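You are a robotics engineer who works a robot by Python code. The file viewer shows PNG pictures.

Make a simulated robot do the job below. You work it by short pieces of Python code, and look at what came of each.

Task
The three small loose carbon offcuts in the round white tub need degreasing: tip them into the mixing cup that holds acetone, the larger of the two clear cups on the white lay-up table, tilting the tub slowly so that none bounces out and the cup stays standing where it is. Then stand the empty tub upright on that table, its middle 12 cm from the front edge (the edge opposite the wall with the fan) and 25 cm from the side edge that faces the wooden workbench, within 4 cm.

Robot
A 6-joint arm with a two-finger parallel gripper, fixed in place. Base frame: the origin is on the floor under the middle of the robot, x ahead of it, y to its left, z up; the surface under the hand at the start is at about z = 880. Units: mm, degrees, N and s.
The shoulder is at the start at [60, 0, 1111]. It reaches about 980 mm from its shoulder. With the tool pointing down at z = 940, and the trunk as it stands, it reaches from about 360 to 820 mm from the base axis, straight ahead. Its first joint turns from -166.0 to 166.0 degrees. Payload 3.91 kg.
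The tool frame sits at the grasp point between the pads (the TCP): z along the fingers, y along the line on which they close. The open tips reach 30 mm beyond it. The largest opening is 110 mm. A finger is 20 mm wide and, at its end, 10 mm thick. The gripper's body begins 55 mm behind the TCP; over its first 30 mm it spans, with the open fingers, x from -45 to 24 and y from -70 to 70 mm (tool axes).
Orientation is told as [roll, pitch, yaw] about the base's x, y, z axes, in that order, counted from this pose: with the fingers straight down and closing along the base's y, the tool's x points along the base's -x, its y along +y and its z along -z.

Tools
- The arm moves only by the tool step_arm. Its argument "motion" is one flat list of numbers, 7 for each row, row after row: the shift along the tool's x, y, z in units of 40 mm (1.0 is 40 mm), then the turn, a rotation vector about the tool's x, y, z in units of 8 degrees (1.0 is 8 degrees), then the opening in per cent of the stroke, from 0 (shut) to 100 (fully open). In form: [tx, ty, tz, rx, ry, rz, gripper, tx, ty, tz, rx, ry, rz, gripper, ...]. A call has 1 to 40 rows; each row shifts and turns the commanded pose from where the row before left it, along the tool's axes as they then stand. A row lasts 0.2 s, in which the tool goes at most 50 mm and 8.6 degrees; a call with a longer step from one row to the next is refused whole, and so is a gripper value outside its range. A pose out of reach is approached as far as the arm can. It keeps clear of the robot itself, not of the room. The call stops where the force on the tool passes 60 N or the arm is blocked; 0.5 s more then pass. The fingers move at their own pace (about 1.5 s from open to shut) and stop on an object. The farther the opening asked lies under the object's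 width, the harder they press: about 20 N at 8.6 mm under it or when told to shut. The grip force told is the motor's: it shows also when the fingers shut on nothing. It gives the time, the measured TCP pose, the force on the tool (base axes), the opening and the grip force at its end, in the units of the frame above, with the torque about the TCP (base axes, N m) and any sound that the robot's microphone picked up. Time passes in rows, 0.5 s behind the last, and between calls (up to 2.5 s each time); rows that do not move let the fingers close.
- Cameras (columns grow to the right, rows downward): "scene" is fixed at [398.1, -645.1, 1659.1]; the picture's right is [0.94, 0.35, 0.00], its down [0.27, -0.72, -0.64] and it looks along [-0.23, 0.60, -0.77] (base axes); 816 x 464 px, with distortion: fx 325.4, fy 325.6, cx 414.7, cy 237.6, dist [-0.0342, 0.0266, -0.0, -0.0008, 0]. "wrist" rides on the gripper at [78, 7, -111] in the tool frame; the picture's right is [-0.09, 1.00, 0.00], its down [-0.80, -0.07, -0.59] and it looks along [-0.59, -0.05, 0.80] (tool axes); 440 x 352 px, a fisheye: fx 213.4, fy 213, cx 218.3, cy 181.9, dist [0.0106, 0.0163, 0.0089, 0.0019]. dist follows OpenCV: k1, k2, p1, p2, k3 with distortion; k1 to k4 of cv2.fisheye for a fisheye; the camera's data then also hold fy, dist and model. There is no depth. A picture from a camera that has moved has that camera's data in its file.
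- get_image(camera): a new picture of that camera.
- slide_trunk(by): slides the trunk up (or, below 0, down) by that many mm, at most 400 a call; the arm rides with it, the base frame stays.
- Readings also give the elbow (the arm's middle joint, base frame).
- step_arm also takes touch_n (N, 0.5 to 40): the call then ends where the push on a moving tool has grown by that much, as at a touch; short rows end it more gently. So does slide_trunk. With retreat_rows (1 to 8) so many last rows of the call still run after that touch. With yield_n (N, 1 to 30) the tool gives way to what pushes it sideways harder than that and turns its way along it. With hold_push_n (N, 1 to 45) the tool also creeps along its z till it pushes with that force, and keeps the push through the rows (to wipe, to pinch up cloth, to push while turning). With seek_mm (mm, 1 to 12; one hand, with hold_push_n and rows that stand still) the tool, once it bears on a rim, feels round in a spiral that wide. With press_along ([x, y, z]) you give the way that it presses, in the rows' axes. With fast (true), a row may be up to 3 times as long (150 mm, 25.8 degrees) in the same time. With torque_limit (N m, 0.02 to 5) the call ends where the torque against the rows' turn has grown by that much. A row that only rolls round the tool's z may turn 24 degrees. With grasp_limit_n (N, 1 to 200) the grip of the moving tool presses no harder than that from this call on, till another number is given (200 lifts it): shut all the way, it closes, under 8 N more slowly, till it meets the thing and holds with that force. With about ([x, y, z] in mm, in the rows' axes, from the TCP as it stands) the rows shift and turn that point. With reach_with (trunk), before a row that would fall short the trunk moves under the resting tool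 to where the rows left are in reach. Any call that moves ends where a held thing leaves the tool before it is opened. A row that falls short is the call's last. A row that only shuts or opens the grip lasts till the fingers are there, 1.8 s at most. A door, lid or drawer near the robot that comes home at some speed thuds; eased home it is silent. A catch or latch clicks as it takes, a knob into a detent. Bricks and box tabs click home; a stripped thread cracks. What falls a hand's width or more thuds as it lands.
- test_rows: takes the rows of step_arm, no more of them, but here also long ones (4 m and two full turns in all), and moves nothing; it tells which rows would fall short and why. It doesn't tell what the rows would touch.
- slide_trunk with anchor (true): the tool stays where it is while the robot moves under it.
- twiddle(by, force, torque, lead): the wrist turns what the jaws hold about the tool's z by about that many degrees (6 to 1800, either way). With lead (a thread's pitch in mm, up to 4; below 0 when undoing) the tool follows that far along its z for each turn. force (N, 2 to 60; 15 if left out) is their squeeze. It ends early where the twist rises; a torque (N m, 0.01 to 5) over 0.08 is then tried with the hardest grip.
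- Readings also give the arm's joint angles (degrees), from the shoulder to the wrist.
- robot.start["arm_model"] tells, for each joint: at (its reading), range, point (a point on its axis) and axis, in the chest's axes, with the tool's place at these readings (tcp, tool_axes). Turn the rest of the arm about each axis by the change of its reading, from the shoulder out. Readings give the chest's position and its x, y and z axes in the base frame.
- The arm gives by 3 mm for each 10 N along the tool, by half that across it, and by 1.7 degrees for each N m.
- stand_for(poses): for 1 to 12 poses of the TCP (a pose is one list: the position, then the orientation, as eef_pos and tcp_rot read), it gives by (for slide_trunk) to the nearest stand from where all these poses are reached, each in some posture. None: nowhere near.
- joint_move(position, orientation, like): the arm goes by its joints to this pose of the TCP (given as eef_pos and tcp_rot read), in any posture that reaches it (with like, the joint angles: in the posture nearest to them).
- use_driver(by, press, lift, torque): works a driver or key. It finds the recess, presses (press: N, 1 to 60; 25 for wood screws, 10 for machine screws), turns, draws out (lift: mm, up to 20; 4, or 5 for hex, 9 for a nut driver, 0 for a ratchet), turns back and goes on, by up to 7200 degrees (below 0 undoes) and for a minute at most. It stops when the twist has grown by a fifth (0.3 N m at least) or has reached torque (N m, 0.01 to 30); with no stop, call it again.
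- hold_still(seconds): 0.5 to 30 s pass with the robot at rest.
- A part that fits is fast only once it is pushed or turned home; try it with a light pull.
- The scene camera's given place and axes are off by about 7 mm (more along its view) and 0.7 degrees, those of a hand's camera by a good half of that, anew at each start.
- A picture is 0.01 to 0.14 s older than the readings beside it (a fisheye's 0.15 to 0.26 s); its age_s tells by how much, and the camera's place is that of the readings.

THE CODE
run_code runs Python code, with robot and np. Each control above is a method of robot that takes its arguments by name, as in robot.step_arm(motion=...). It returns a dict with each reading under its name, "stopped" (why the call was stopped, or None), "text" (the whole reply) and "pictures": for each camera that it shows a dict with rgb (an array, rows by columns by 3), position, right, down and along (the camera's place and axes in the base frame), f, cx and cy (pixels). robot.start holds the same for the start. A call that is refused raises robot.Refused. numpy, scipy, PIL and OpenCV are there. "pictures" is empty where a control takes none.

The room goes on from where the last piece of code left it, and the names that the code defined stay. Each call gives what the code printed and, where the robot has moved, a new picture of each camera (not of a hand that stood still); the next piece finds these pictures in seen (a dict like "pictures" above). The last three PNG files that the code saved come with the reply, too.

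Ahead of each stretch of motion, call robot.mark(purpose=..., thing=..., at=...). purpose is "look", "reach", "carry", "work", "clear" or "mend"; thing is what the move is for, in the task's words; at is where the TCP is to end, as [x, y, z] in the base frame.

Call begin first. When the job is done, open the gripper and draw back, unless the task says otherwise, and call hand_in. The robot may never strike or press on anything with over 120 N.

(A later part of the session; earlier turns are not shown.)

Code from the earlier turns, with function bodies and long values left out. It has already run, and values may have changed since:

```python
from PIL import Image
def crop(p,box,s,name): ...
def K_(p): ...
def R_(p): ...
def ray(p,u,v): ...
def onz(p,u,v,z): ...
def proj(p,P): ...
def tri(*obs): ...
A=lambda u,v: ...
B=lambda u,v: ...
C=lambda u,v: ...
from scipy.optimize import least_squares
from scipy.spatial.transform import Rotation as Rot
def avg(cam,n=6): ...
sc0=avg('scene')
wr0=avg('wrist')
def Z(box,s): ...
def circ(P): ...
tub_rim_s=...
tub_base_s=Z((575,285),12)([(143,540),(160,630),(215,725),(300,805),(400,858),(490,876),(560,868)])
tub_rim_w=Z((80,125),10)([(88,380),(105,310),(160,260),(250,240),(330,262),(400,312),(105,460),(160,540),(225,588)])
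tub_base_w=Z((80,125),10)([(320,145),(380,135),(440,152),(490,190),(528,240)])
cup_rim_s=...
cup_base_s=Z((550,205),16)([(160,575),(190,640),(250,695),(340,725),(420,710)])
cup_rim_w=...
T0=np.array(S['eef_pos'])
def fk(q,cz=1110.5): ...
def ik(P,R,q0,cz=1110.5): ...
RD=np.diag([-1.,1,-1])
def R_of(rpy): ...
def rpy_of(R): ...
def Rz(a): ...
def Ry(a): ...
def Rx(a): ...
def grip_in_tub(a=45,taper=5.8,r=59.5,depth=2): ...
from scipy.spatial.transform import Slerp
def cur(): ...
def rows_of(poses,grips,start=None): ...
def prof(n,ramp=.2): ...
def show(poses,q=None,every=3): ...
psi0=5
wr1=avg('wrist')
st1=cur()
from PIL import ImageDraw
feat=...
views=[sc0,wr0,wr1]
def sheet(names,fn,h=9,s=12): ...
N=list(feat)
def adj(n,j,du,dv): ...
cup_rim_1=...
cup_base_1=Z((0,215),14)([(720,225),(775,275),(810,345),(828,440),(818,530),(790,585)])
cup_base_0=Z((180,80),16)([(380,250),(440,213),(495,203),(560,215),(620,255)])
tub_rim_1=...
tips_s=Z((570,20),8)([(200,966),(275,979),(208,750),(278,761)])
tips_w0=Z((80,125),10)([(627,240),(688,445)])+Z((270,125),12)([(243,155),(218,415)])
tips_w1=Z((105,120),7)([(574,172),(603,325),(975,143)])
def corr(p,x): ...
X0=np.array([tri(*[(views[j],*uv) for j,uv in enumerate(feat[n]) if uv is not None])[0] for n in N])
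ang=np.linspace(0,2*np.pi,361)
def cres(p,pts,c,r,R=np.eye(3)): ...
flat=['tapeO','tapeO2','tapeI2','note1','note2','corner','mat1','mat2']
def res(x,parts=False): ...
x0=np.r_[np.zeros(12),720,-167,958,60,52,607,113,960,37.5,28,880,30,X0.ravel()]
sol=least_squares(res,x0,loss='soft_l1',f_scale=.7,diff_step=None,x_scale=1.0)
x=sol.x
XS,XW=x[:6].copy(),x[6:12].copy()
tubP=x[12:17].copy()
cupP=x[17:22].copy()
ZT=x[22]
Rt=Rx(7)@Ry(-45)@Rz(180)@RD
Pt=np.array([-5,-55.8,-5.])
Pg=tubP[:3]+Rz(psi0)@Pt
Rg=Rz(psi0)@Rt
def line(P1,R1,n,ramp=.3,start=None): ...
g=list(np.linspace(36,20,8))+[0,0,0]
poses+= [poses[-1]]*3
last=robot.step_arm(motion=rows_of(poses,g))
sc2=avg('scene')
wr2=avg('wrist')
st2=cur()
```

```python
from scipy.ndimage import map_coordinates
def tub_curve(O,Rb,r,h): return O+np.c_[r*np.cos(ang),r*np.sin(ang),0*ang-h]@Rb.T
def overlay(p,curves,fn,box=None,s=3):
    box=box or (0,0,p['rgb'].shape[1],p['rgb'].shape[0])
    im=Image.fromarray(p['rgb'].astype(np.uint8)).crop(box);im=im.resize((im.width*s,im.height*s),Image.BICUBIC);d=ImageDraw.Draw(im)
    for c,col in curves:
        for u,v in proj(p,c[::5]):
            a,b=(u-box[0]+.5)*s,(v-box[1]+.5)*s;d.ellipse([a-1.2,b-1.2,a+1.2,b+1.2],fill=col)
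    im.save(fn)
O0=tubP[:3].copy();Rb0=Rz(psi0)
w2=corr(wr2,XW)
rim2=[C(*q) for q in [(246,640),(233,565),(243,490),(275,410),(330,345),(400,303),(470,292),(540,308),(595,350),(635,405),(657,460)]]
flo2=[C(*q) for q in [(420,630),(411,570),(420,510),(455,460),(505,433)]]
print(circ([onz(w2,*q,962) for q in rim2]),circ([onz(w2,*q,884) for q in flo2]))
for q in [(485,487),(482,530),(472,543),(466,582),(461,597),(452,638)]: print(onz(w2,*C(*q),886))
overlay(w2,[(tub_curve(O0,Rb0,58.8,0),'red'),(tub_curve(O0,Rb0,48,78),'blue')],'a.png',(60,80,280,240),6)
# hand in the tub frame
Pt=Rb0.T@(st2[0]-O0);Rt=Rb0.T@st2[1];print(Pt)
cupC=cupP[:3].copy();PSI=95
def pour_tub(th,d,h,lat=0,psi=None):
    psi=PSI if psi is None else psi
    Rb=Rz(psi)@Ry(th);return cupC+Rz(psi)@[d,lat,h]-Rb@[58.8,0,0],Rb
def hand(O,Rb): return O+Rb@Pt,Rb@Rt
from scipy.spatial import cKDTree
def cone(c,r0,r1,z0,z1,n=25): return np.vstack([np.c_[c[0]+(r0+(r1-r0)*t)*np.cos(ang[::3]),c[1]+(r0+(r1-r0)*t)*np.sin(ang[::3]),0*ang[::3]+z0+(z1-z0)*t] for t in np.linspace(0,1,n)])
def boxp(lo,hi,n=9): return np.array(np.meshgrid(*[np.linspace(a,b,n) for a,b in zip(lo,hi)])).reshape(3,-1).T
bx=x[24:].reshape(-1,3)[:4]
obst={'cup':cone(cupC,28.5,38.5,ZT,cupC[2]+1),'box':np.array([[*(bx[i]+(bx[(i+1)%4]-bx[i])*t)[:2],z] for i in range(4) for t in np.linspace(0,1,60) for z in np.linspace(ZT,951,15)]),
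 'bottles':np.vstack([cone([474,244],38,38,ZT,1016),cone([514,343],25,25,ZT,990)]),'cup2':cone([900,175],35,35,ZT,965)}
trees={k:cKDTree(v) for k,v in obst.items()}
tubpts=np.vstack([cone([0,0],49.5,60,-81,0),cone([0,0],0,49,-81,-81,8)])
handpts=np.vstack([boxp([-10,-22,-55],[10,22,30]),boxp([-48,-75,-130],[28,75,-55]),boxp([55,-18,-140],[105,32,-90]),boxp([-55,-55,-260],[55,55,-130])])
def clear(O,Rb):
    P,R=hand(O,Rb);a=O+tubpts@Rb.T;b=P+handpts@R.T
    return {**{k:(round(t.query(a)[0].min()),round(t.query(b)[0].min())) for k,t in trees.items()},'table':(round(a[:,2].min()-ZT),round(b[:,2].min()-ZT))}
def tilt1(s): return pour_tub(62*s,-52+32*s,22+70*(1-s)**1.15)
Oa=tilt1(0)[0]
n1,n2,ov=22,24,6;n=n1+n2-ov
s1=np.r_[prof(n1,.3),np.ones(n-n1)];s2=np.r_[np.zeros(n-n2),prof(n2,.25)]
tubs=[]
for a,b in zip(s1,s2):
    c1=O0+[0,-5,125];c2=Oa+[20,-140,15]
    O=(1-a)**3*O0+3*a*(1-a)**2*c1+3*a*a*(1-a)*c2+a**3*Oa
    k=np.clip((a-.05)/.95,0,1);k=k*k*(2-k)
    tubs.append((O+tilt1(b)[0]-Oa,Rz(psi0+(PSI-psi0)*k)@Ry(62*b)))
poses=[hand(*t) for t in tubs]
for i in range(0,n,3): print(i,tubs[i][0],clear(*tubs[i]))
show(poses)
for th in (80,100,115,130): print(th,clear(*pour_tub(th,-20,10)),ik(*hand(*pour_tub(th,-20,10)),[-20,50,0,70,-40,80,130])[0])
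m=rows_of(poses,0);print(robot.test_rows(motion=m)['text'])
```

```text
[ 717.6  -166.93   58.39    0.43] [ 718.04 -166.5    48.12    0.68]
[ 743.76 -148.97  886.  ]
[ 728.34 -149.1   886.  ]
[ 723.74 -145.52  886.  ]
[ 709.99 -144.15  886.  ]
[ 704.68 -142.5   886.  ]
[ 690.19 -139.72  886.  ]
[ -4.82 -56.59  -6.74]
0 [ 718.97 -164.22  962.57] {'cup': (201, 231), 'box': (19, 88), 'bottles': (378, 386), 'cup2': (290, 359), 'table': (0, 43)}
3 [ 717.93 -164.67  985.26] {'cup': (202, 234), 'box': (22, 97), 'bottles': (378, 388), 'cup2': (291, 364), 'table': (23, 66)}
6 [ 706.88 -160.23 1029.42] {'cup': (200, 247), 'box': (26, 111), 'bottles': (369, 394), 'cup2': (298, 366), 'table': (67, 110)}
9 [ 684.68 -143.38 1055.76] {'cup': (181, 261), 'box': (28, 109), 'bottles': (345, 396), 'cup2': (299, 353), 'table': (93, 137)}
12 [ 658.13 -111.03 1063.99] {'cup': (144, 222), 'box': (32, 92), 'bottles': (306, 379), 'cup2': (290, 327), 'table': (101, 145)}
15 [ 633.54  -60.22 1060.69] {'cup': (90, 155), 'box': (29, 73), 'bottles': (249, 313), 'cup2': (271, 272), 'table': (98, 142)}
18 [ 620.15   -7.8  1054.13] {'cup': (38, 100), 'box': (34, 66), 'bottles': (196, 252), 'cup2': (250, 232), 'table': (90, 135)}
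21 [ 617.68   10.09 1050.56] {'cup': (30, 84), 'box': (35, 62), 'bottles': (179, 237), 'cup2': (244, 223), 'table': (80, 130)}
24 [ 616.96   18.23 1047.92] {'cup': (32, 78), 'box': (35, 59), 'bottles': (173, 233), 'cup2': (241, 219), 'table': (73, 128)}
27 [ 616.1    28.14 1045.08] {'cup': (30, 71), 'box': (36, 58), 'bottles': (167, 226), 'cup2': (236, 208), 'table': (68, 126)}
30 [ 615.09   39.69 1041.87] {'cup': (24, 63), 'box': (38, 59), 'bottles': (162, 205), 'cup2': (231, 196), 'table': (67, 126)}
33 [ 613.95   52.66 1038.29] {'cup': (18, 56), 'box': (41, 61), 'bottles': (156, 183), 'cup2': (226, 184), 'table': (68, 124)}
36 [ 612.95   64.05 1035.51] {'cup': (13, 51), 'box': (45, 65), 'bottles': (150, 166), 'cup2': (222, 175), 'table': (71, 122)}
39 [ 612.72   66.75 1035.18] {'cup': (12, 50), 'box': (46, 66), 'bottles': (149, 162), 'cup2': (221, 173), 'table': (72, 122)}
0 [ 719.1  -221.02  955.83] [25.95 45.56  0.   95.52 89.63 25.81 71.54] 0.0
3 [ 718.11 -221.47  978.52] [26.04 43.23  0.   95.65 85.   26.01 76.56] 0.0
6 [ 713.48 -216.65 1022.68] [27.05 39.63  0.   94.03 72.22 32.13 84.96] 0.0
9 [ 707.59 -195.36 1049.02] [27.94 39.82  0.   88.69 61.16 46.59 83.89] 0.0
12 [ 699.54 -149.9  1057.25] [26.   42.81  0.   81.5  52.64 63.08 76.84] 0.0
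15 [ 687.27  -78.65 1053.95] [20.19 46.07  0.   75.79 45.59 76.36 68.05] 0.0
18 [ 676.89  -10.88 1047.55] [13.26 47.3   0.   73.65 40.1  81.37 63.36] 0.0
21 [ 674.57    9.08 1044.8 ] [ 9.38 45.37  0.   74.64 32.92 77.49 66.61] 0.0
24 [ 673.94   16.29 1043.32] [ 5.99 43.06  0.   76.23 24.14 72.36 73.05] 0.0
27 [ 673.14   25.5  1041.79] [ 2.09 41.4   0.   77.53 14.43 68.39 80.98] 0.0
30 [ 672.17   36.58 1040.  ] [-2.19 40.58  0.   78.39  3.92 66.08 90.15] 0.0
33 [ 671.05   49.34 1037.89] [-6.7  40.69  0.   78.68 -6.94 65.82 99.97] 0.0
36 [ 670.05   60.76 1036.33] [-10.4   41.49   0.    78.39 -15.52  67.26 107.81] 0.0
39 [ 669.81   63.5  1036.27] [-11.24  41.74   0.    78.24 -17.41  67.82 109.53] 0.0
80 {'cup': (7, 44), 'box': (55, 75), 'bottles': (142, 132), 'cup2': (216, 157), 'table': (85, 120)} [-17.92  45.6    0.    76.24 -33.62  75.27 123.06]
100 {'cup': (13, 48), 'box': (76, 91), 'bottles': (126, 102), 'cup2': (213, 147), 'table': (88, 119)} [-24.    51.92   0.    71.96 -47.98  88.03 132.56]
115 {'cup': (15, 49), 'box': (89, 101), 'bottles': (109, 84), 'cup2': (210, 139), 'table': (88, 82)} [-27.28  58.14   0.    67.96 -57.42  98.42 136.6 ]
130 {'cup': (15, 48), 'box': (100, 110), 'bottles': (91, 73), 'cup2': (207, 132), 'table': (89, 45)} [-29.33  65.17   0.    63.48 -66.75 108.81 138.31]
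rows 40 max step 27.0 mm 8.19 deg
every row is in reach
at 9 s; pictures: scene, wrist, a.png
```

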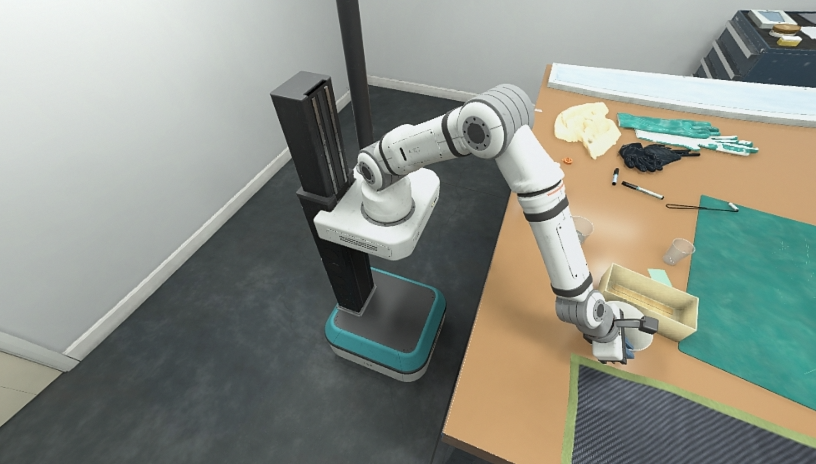

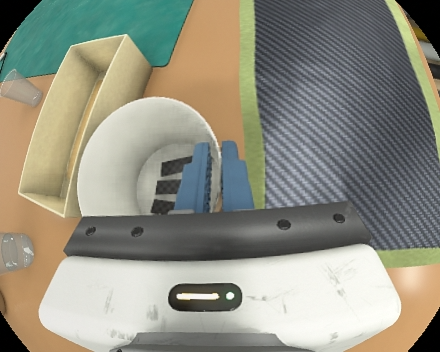

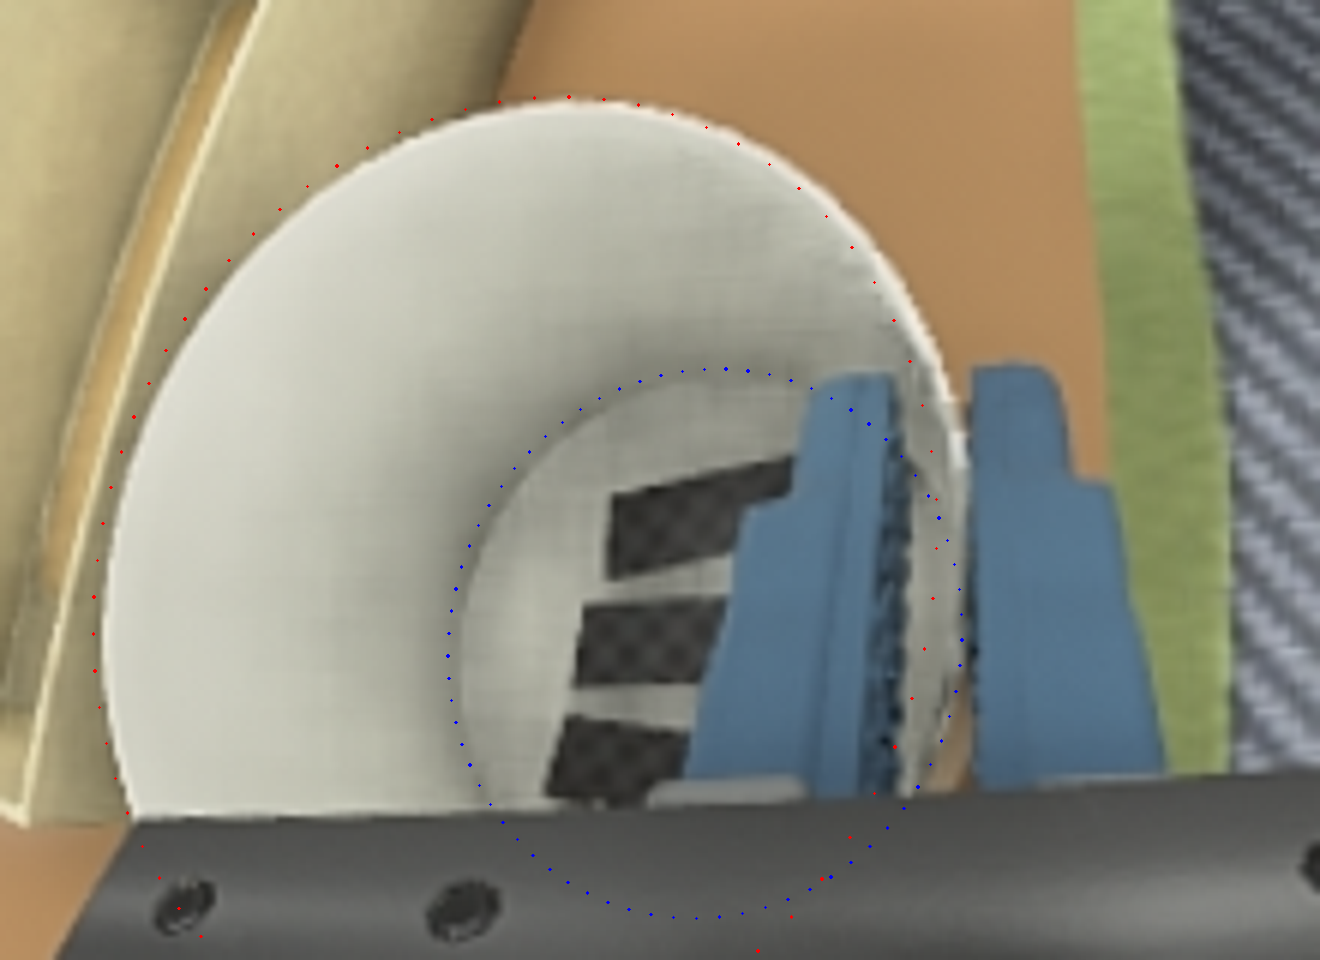

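```python
O0=np.array([717.7,-166.8,962.]);Pt=Rb0.T@(st2[0]-O0)
Oa=tilt1(0)[0];tubs=[]
for a in prof(23,.28):
    c1=O0+[0,-5,125];c2=Oa+[10,-140,15]
    O=(1-a)**3*O0+3*a*(1-a)**2*c1+3*a*a*(1-a)*c2+a**3*Oa
    k=np.clip((a-.05)/.95,0,1);k=k*k*(2-k)
    tubs.append((O,Rz(psi0+(PSI-psi0)*k)))
poses=[hand(*t) for t in tubs]
robot.mark(purpose="carry",thing="round white tub with the carbon offcuts",at=[float(v) for v in poses[-1][0]])
last=robot.step_arm(motion=rows_of(poses,0))
print(last['text']);print(poses[-1][0],rpy_of(poses[-1][1]))
sc3=avg('scene');wr3=avg('wrist');st3=cur()
def tub_now():
    P,R=cur();Rb=R@Rt.T;return P-Rb@Pt,Rb
def look(w,s):
    O,Rb=tub_now()
    cv=[(tub_curve(O,Rb,58.6,0),'red'),(tub_curve(O,Rb,48,78),'blue'),(tub_curve(cupC,np.eye(3),37.3,0),'green'),(tub_curve(cupC,np.eye(3),28,cupC[2]-ZT),'green')]
    overlay(corr(w,XW),cv,'a.png',(60,10,280,230),5);overlay(corr(s,XS),cv,'b.png',(510,150,670,290),7)
look(wr3,sc3)
```

```text
rows 23 max step 25.4 mm 7.62 deg
time: 10.9
eef_pos: [708.0, -207.2, 1041.4]
tcp_rot: [-9.3, 44.8, -166.8]
ft_force: [-0.3, 1.1, 0.3]
ft_torque: [-0.01, 0.01, 0.02]
gripper_width: 0.0
grasp_force: 15.9
joint angles: [27.7, 38.6, 0.0, 92.4, 66.1, 39.1, 85.0]
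elbow: [306.2, -129.1, 1399.7]
joints allow a turn about the tool's z of: [80.0, -250.0]
trunk travel left (down, up): [-536.0, 74.0]
chest position: [0.1, 0.4, 1110.5]
chest axes: [[1.0, -0.0001, 0.0], [0.0001, 1.0, -0.0001], [0.0, 0.0001, 1.0]]
stopped in row 10: the held thing left the tool; the commanded pose is now the measured one
[ 672.43    5.19 1046.56] [ -9.6  44.6 -91.8]
at 11 s; pictures: scene, wrist, a.png, b.png
```

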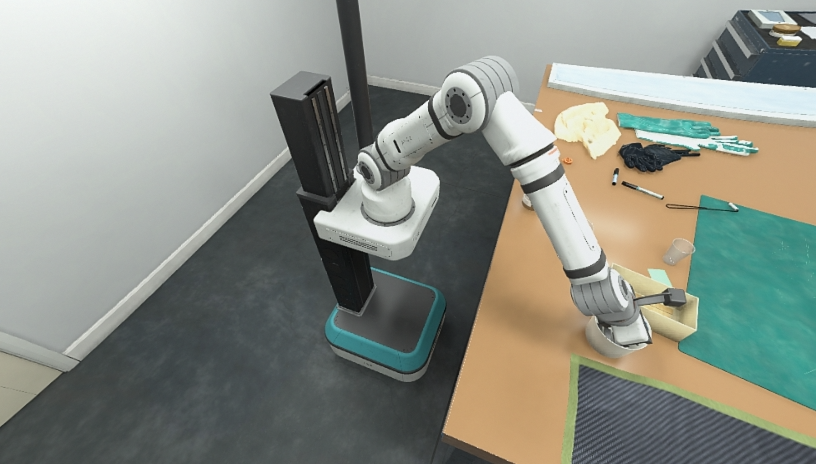

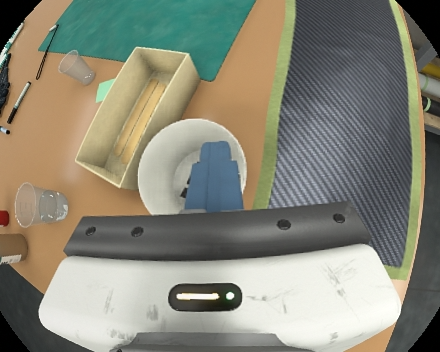

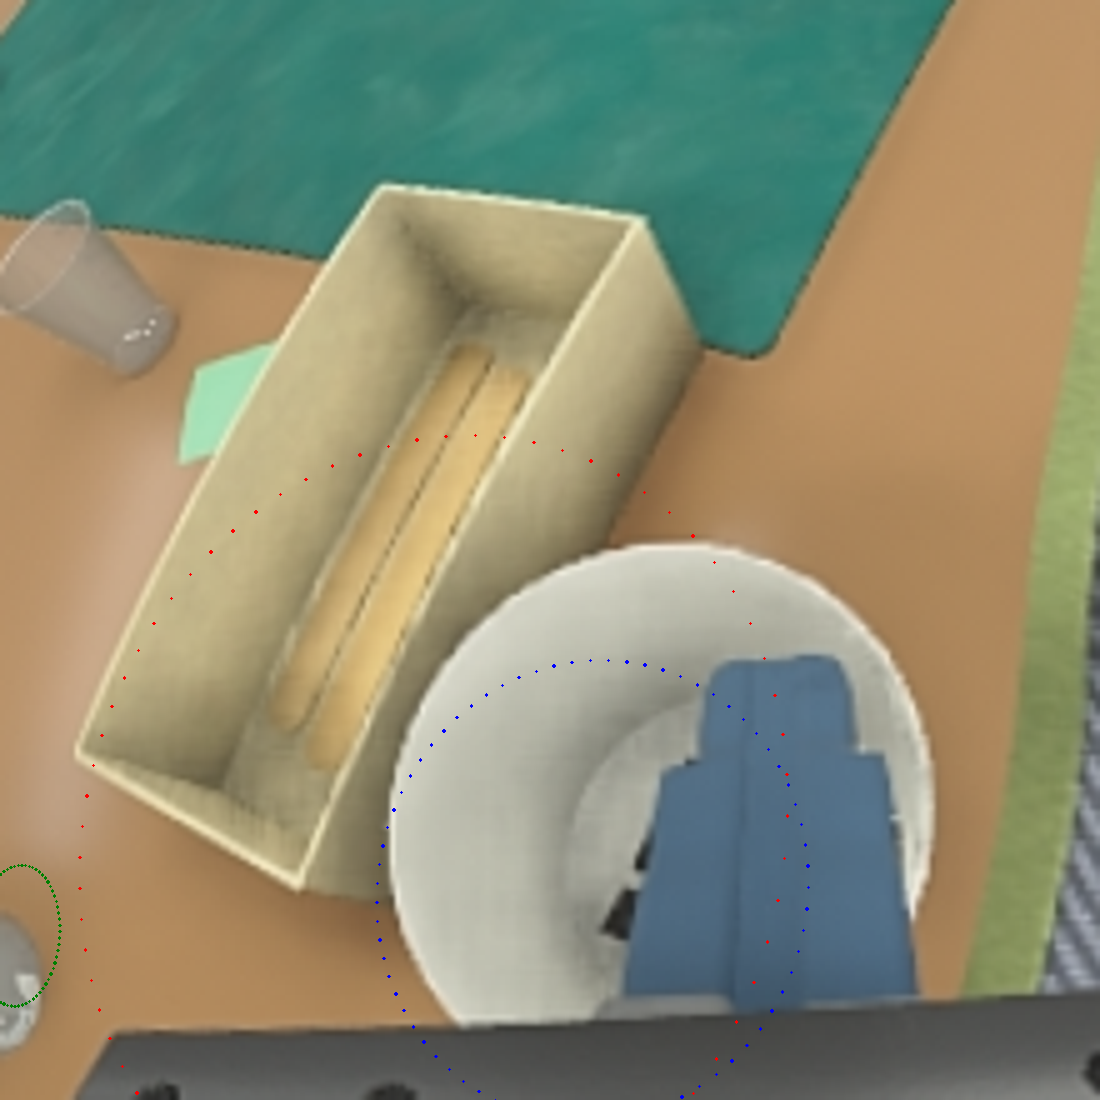

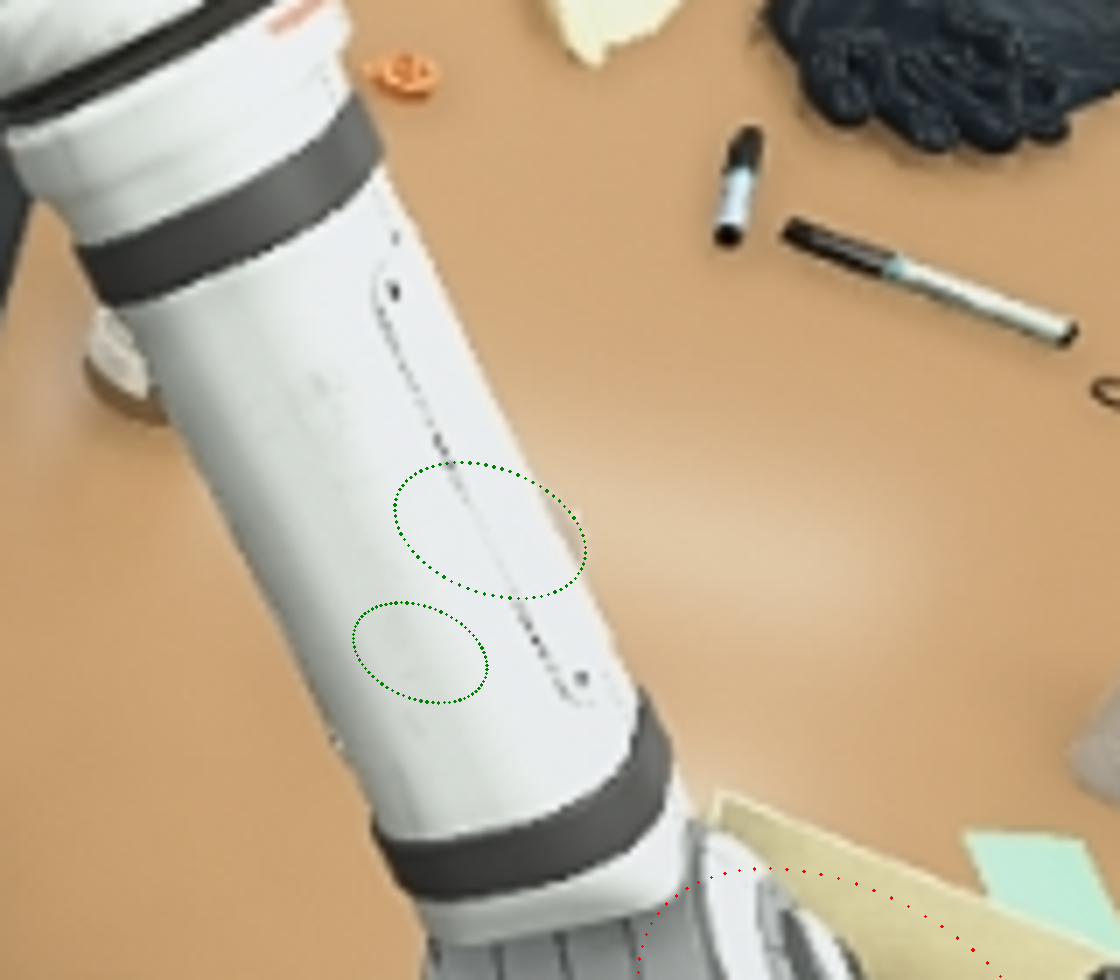

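```python
r=robot.get_image(camera='wrist');print(r['text'])
sc3=avg('scene');wr3=avg('wrist');print(wr3['position'],wr3['age_s'])
crop(wr3,(0,0,440,352),3,'a.png');crop(sc3,(520,240,720,400),6,'b.png');crop(wr3,(110,100,270,230),8,'c.png')
```

```text
taken
[ 692.7 -238.1 1174.1] 0.232
at 11 s; pictures: a.png, b.png, c.png
```

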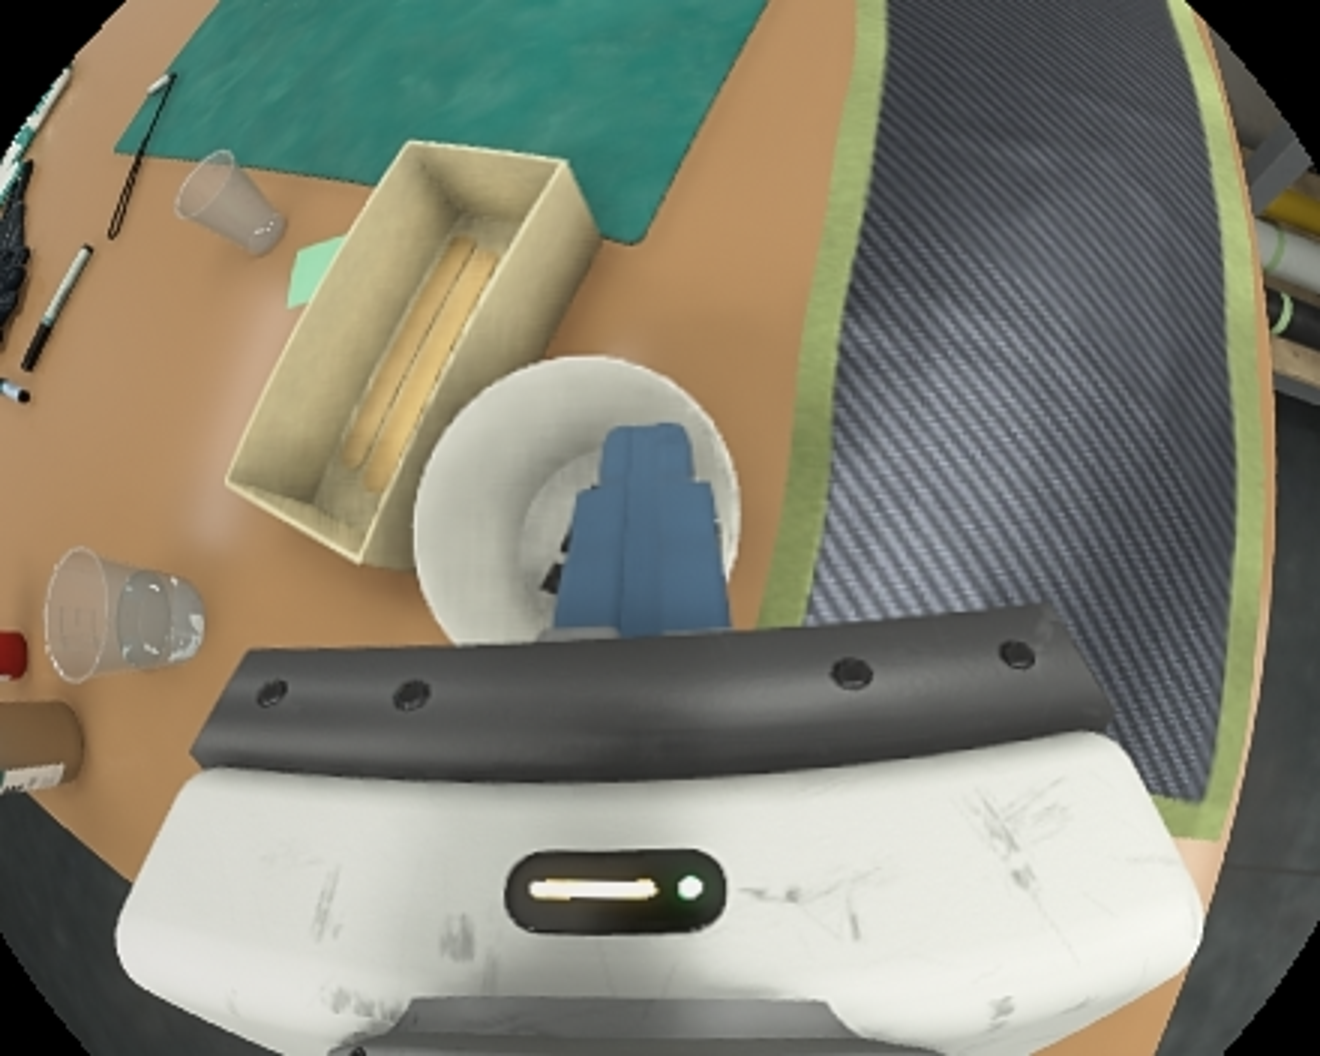

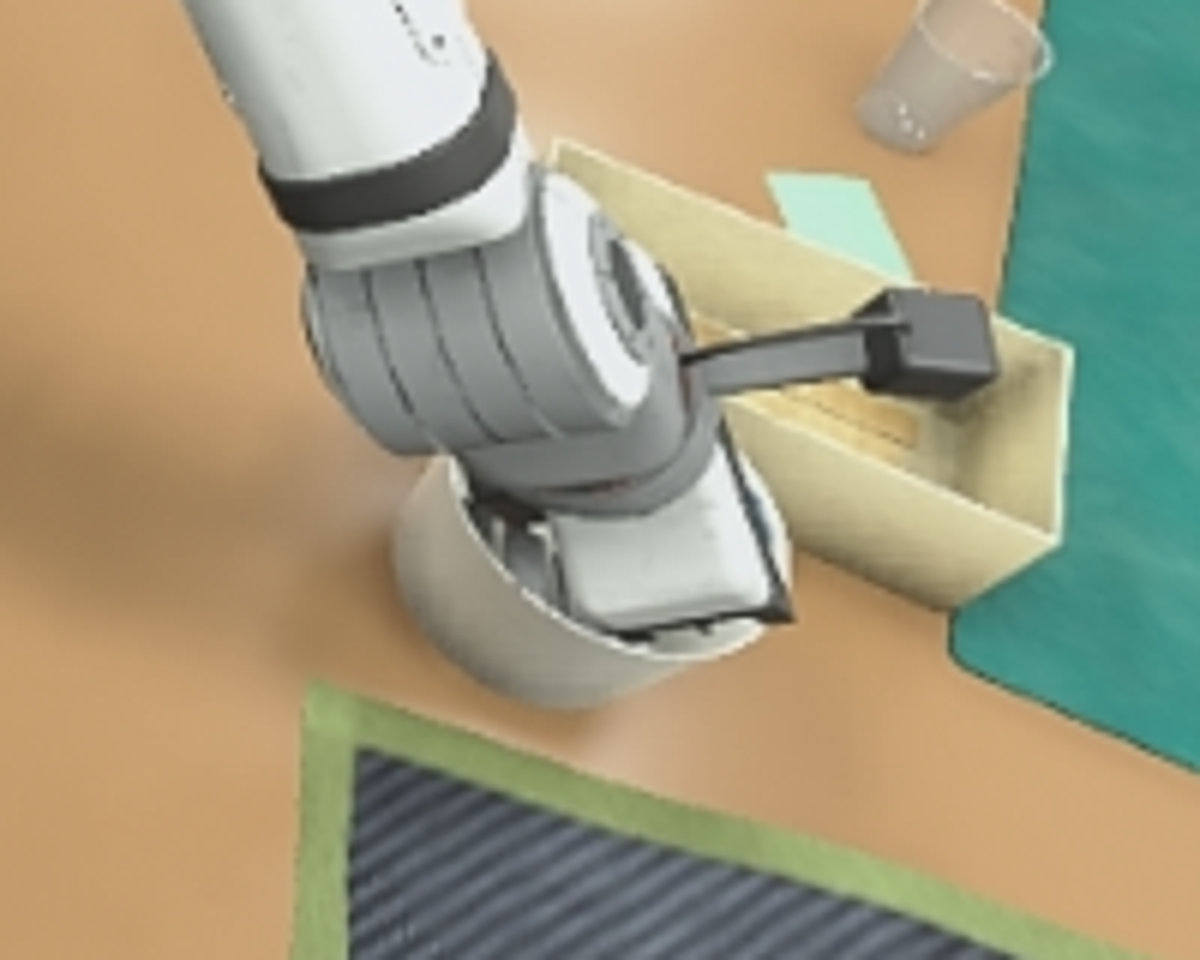

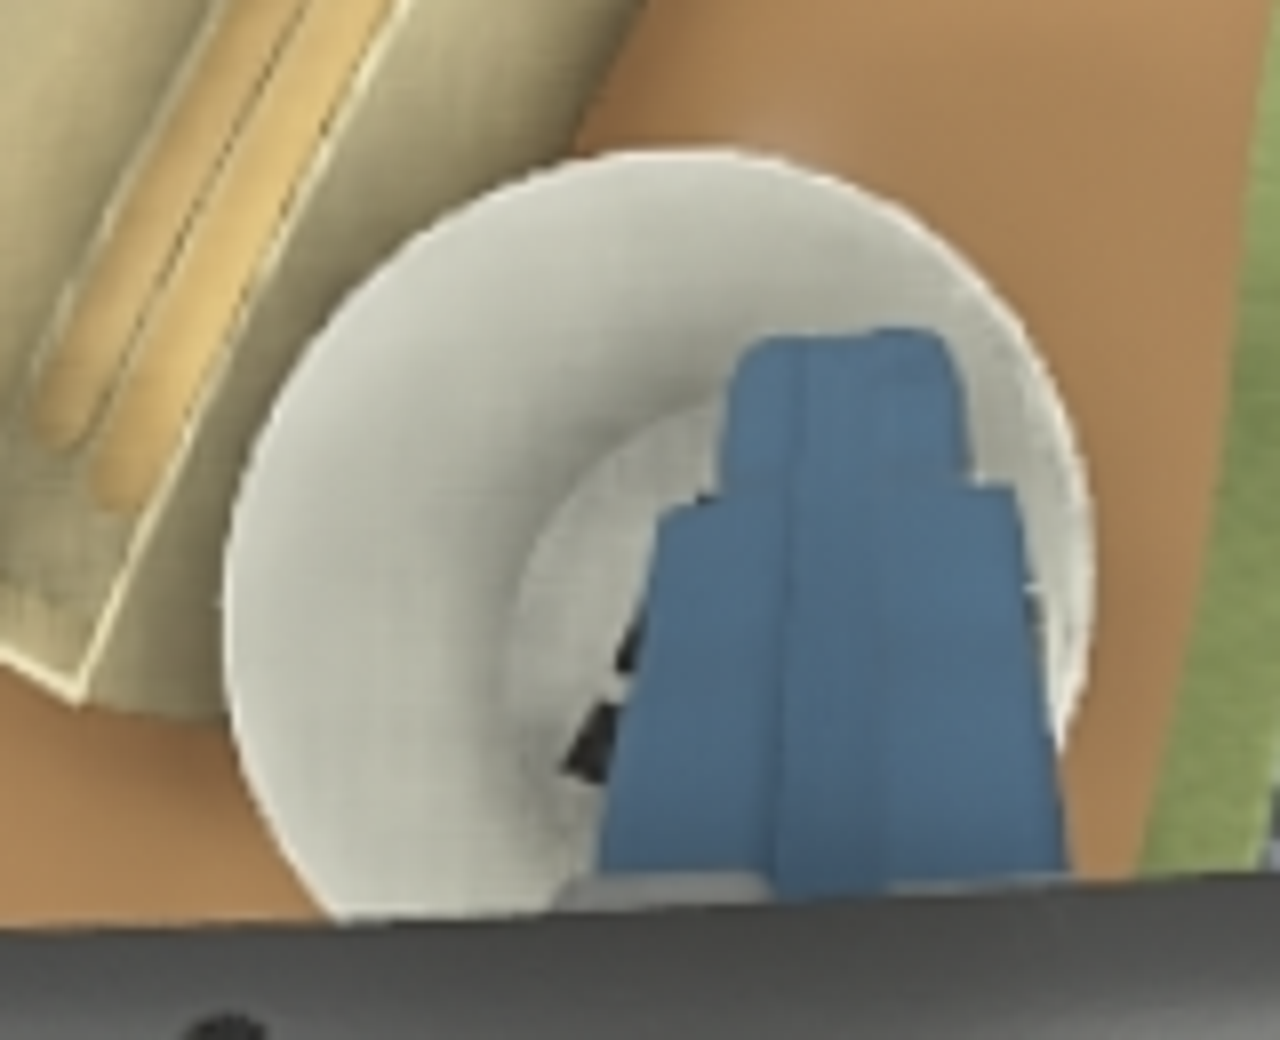

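```python
w3=corr(wr3,XW);z3=Z((110,100),8)
rim3=z3([(335,915),(265,800),(230,670),(235,540),(290,400),(400,265),(540,180),(690,152),(840,182),(960,265),(1050,400),(1090,560),(1082,690)])
flo3=z3([(700,408),(610,450),(540,535),(510,640),(520,740)])
print(circ([onz(w3,*q,962) for q in rim3]),circ([onz(w3,*q,884) for q in flo3]))
for q in z3([(697,495),(612,668),(600,702),(560,768)]): print(onz(w3,*q,886))
for n_,uv in [('boxA',C(227,482)),('boxB',C(409,143)),('boxC',C(565,162)),('boxD',C(359,560))]: print(n_,onz(w3,*uv,949.7))
# tool pose from the camera's data
Rc=R_(wr2)@st2[1];pc=st2[1].T@(wr2['position']-st2[0])
def pose_from_cam(w):
    R=Rot.from_matrix(R_(w).T@Rc).as_matrix();return w['position']-R@pc,R
print(pose_from_cam(wr3)[0],rpy_of(pose_from_cam(wr3)[1]),pc)
print({k:v for k,v in last.items() if k not in('pictures','text')}, list(last['pictures']))
if last['pictures']:
    crop(last['pictures']['wrist'],(0,0,440,352),3,'a.png');crop(last['pictures']['scene'],(520,240,720,400),6,'b.png')
crop(wr2,(170,125,270,225),11,'c.png')
```

```text
[ 711.63 -161.75   60.65    0.43] [ 713.57 -157.62   45.18    0.22]
[ 737.09 -141.3   886.  ]
[ 703.18 -135.41  886.  ]
[ 696.77 -135.07  886.  ]
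[ 683.44 -131.31  886.  ]
boxA [686.65  24.47 949.7 ]
boxB [886.08  -2.36 949.7 ]
boxC [ 873.65 -100.97  949.7 ]
boxD [673.24 -72.93 949.7 ]
[ 708.32 -208.43 1040.32] [  -9.47   44.51 -167.16] [  78.21    6.89 -113.38]
{'stopped': 'stopped in row 10: the held thing left the tool; the commanded pose is now the measured one', 'time': 10.9, 'eef_pos': [708.0, -207.2, 1041.4], 'tcp_rot': [-9.3, 44.8, -166.8], 'ft_force': [-0.3, 1.1, 0.3], 'ft_torque': [-0.01, 0.01, 0.02], 'gripper_width': 0.0, 'grasp_force': 15.9, 'joint angles': [27.7, 38.6, 0.0, 92.4, 66.1, 39.1, 85.0], 'elbow': [306.2, -129.1, 1399.7], "joints allow a turn about the tool's z of": [80.0, -250.0], 'trunk travel left (down, up)': [-536.0, 74.0], 'chest position': [0.1, 0.4, 1110.5], 'chest axes': [[1.0, -0.0001, 0.0], [0.0001, 1.0, -0.0001], [0.0, 0.0001, 1.0]], 'stopped in row 10': 'the held thing left the tool; the commanded pose is now the measured one'} []
at 11 s; pictures: c.png
```

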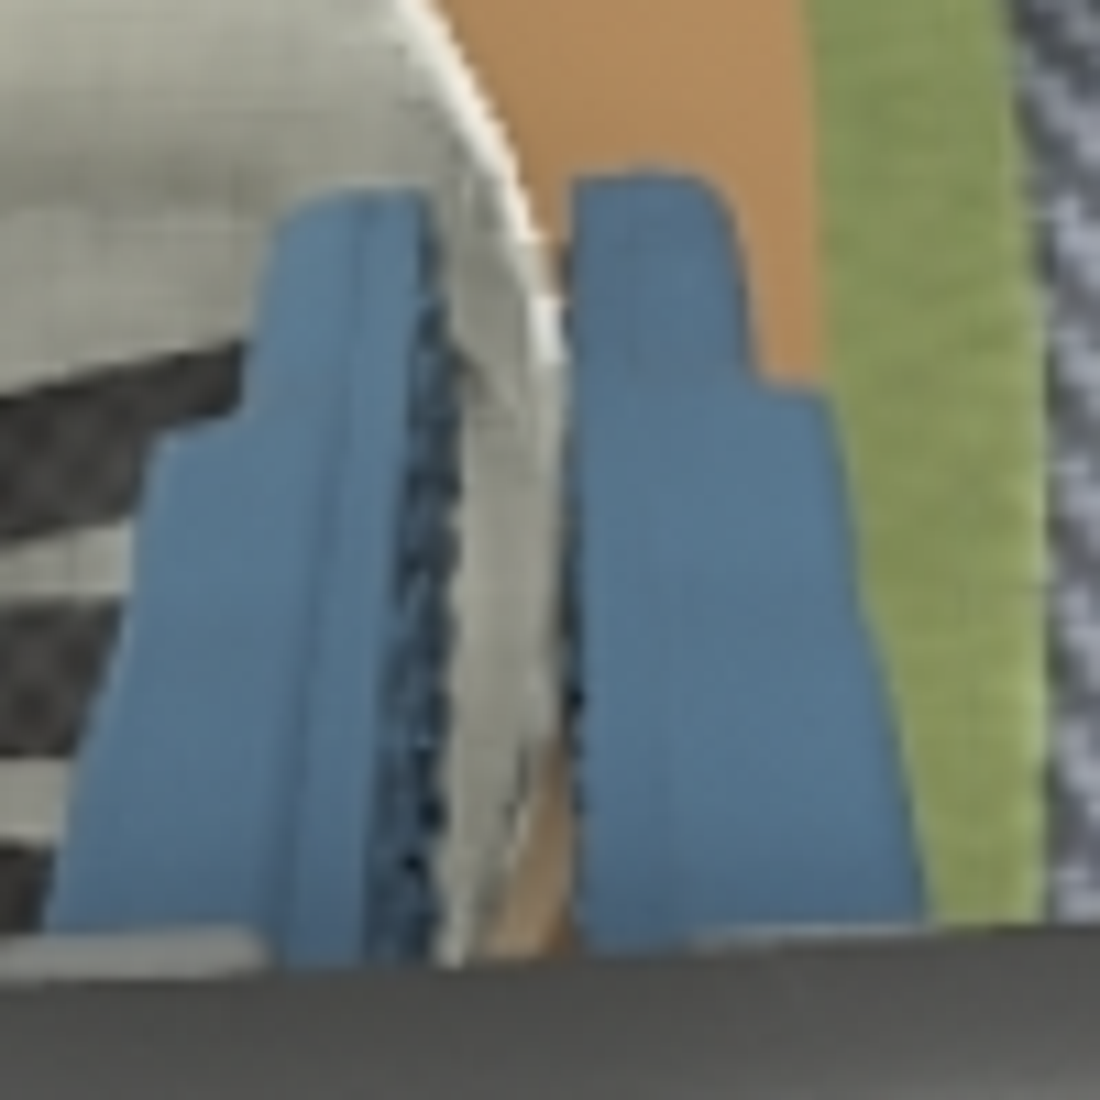

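```python
robot.mark(purpose="mend",thing="round white tub",at=[float(v) for v in last['eef_pos']])
last=robot.hold_still(seconds=0.5);print(last['text'])
sc3=avg('scene');wr3=avg('wrist');print(wr3['position'],wr3['age_s']);st3=cur()
w3=corr(wr3,XW)
boxc=np.vstack([np.linspace(bx[i],bx[(i+1)%4],100) for i in range(4)])
cv=[(tub_curve(O0,Rb0,58.6,0),'red'),(tub_curve(O0,Rb0,48,78),'blue'),(tub_curve(cupC,np.eye(3),37.3,0),'green'),(boxc,'red')]
overlay(w3,cv,'a.png',(0,30,280,240),5);overlay(corr(sc3,XS),cv+[(tub_curve(O0,Rb0,49.3,80),'green')],'b.png',(560,260,700,380),8)
```

```text
time: 11.4
eef_pos: [706.9, -207.6, 1041.3]
tcp_rot: [-9.5, 44.6, -167.0]
ft_force: [1.4, 0.1, -0.7]
mean force: [-0.1, 0.19, -0.1]
ft_torque: [0.01, 0.04, 0.02]
gripper_width: 0.0
grasp_force: 15.7
joint angles: [27.8, 38.7, 0.0, 92.3, 66.1, 39.2, 85.0]
elbow: [306.2, -129.1, 1399.7]
trunk travel left (down, up): [-536.0, 74.0]
chest position: [0.3, 0.3, 1110.5]
chest axes: [[1.0, -0.0001, -0.0002], [0.0001, 1.0, 0.0], [0.0002, 0.0, 1.0]]
[ 693.  -236.6 1173.1] 0.244
at 11 s; pictures: scene, wrist, a.png, b.png
```

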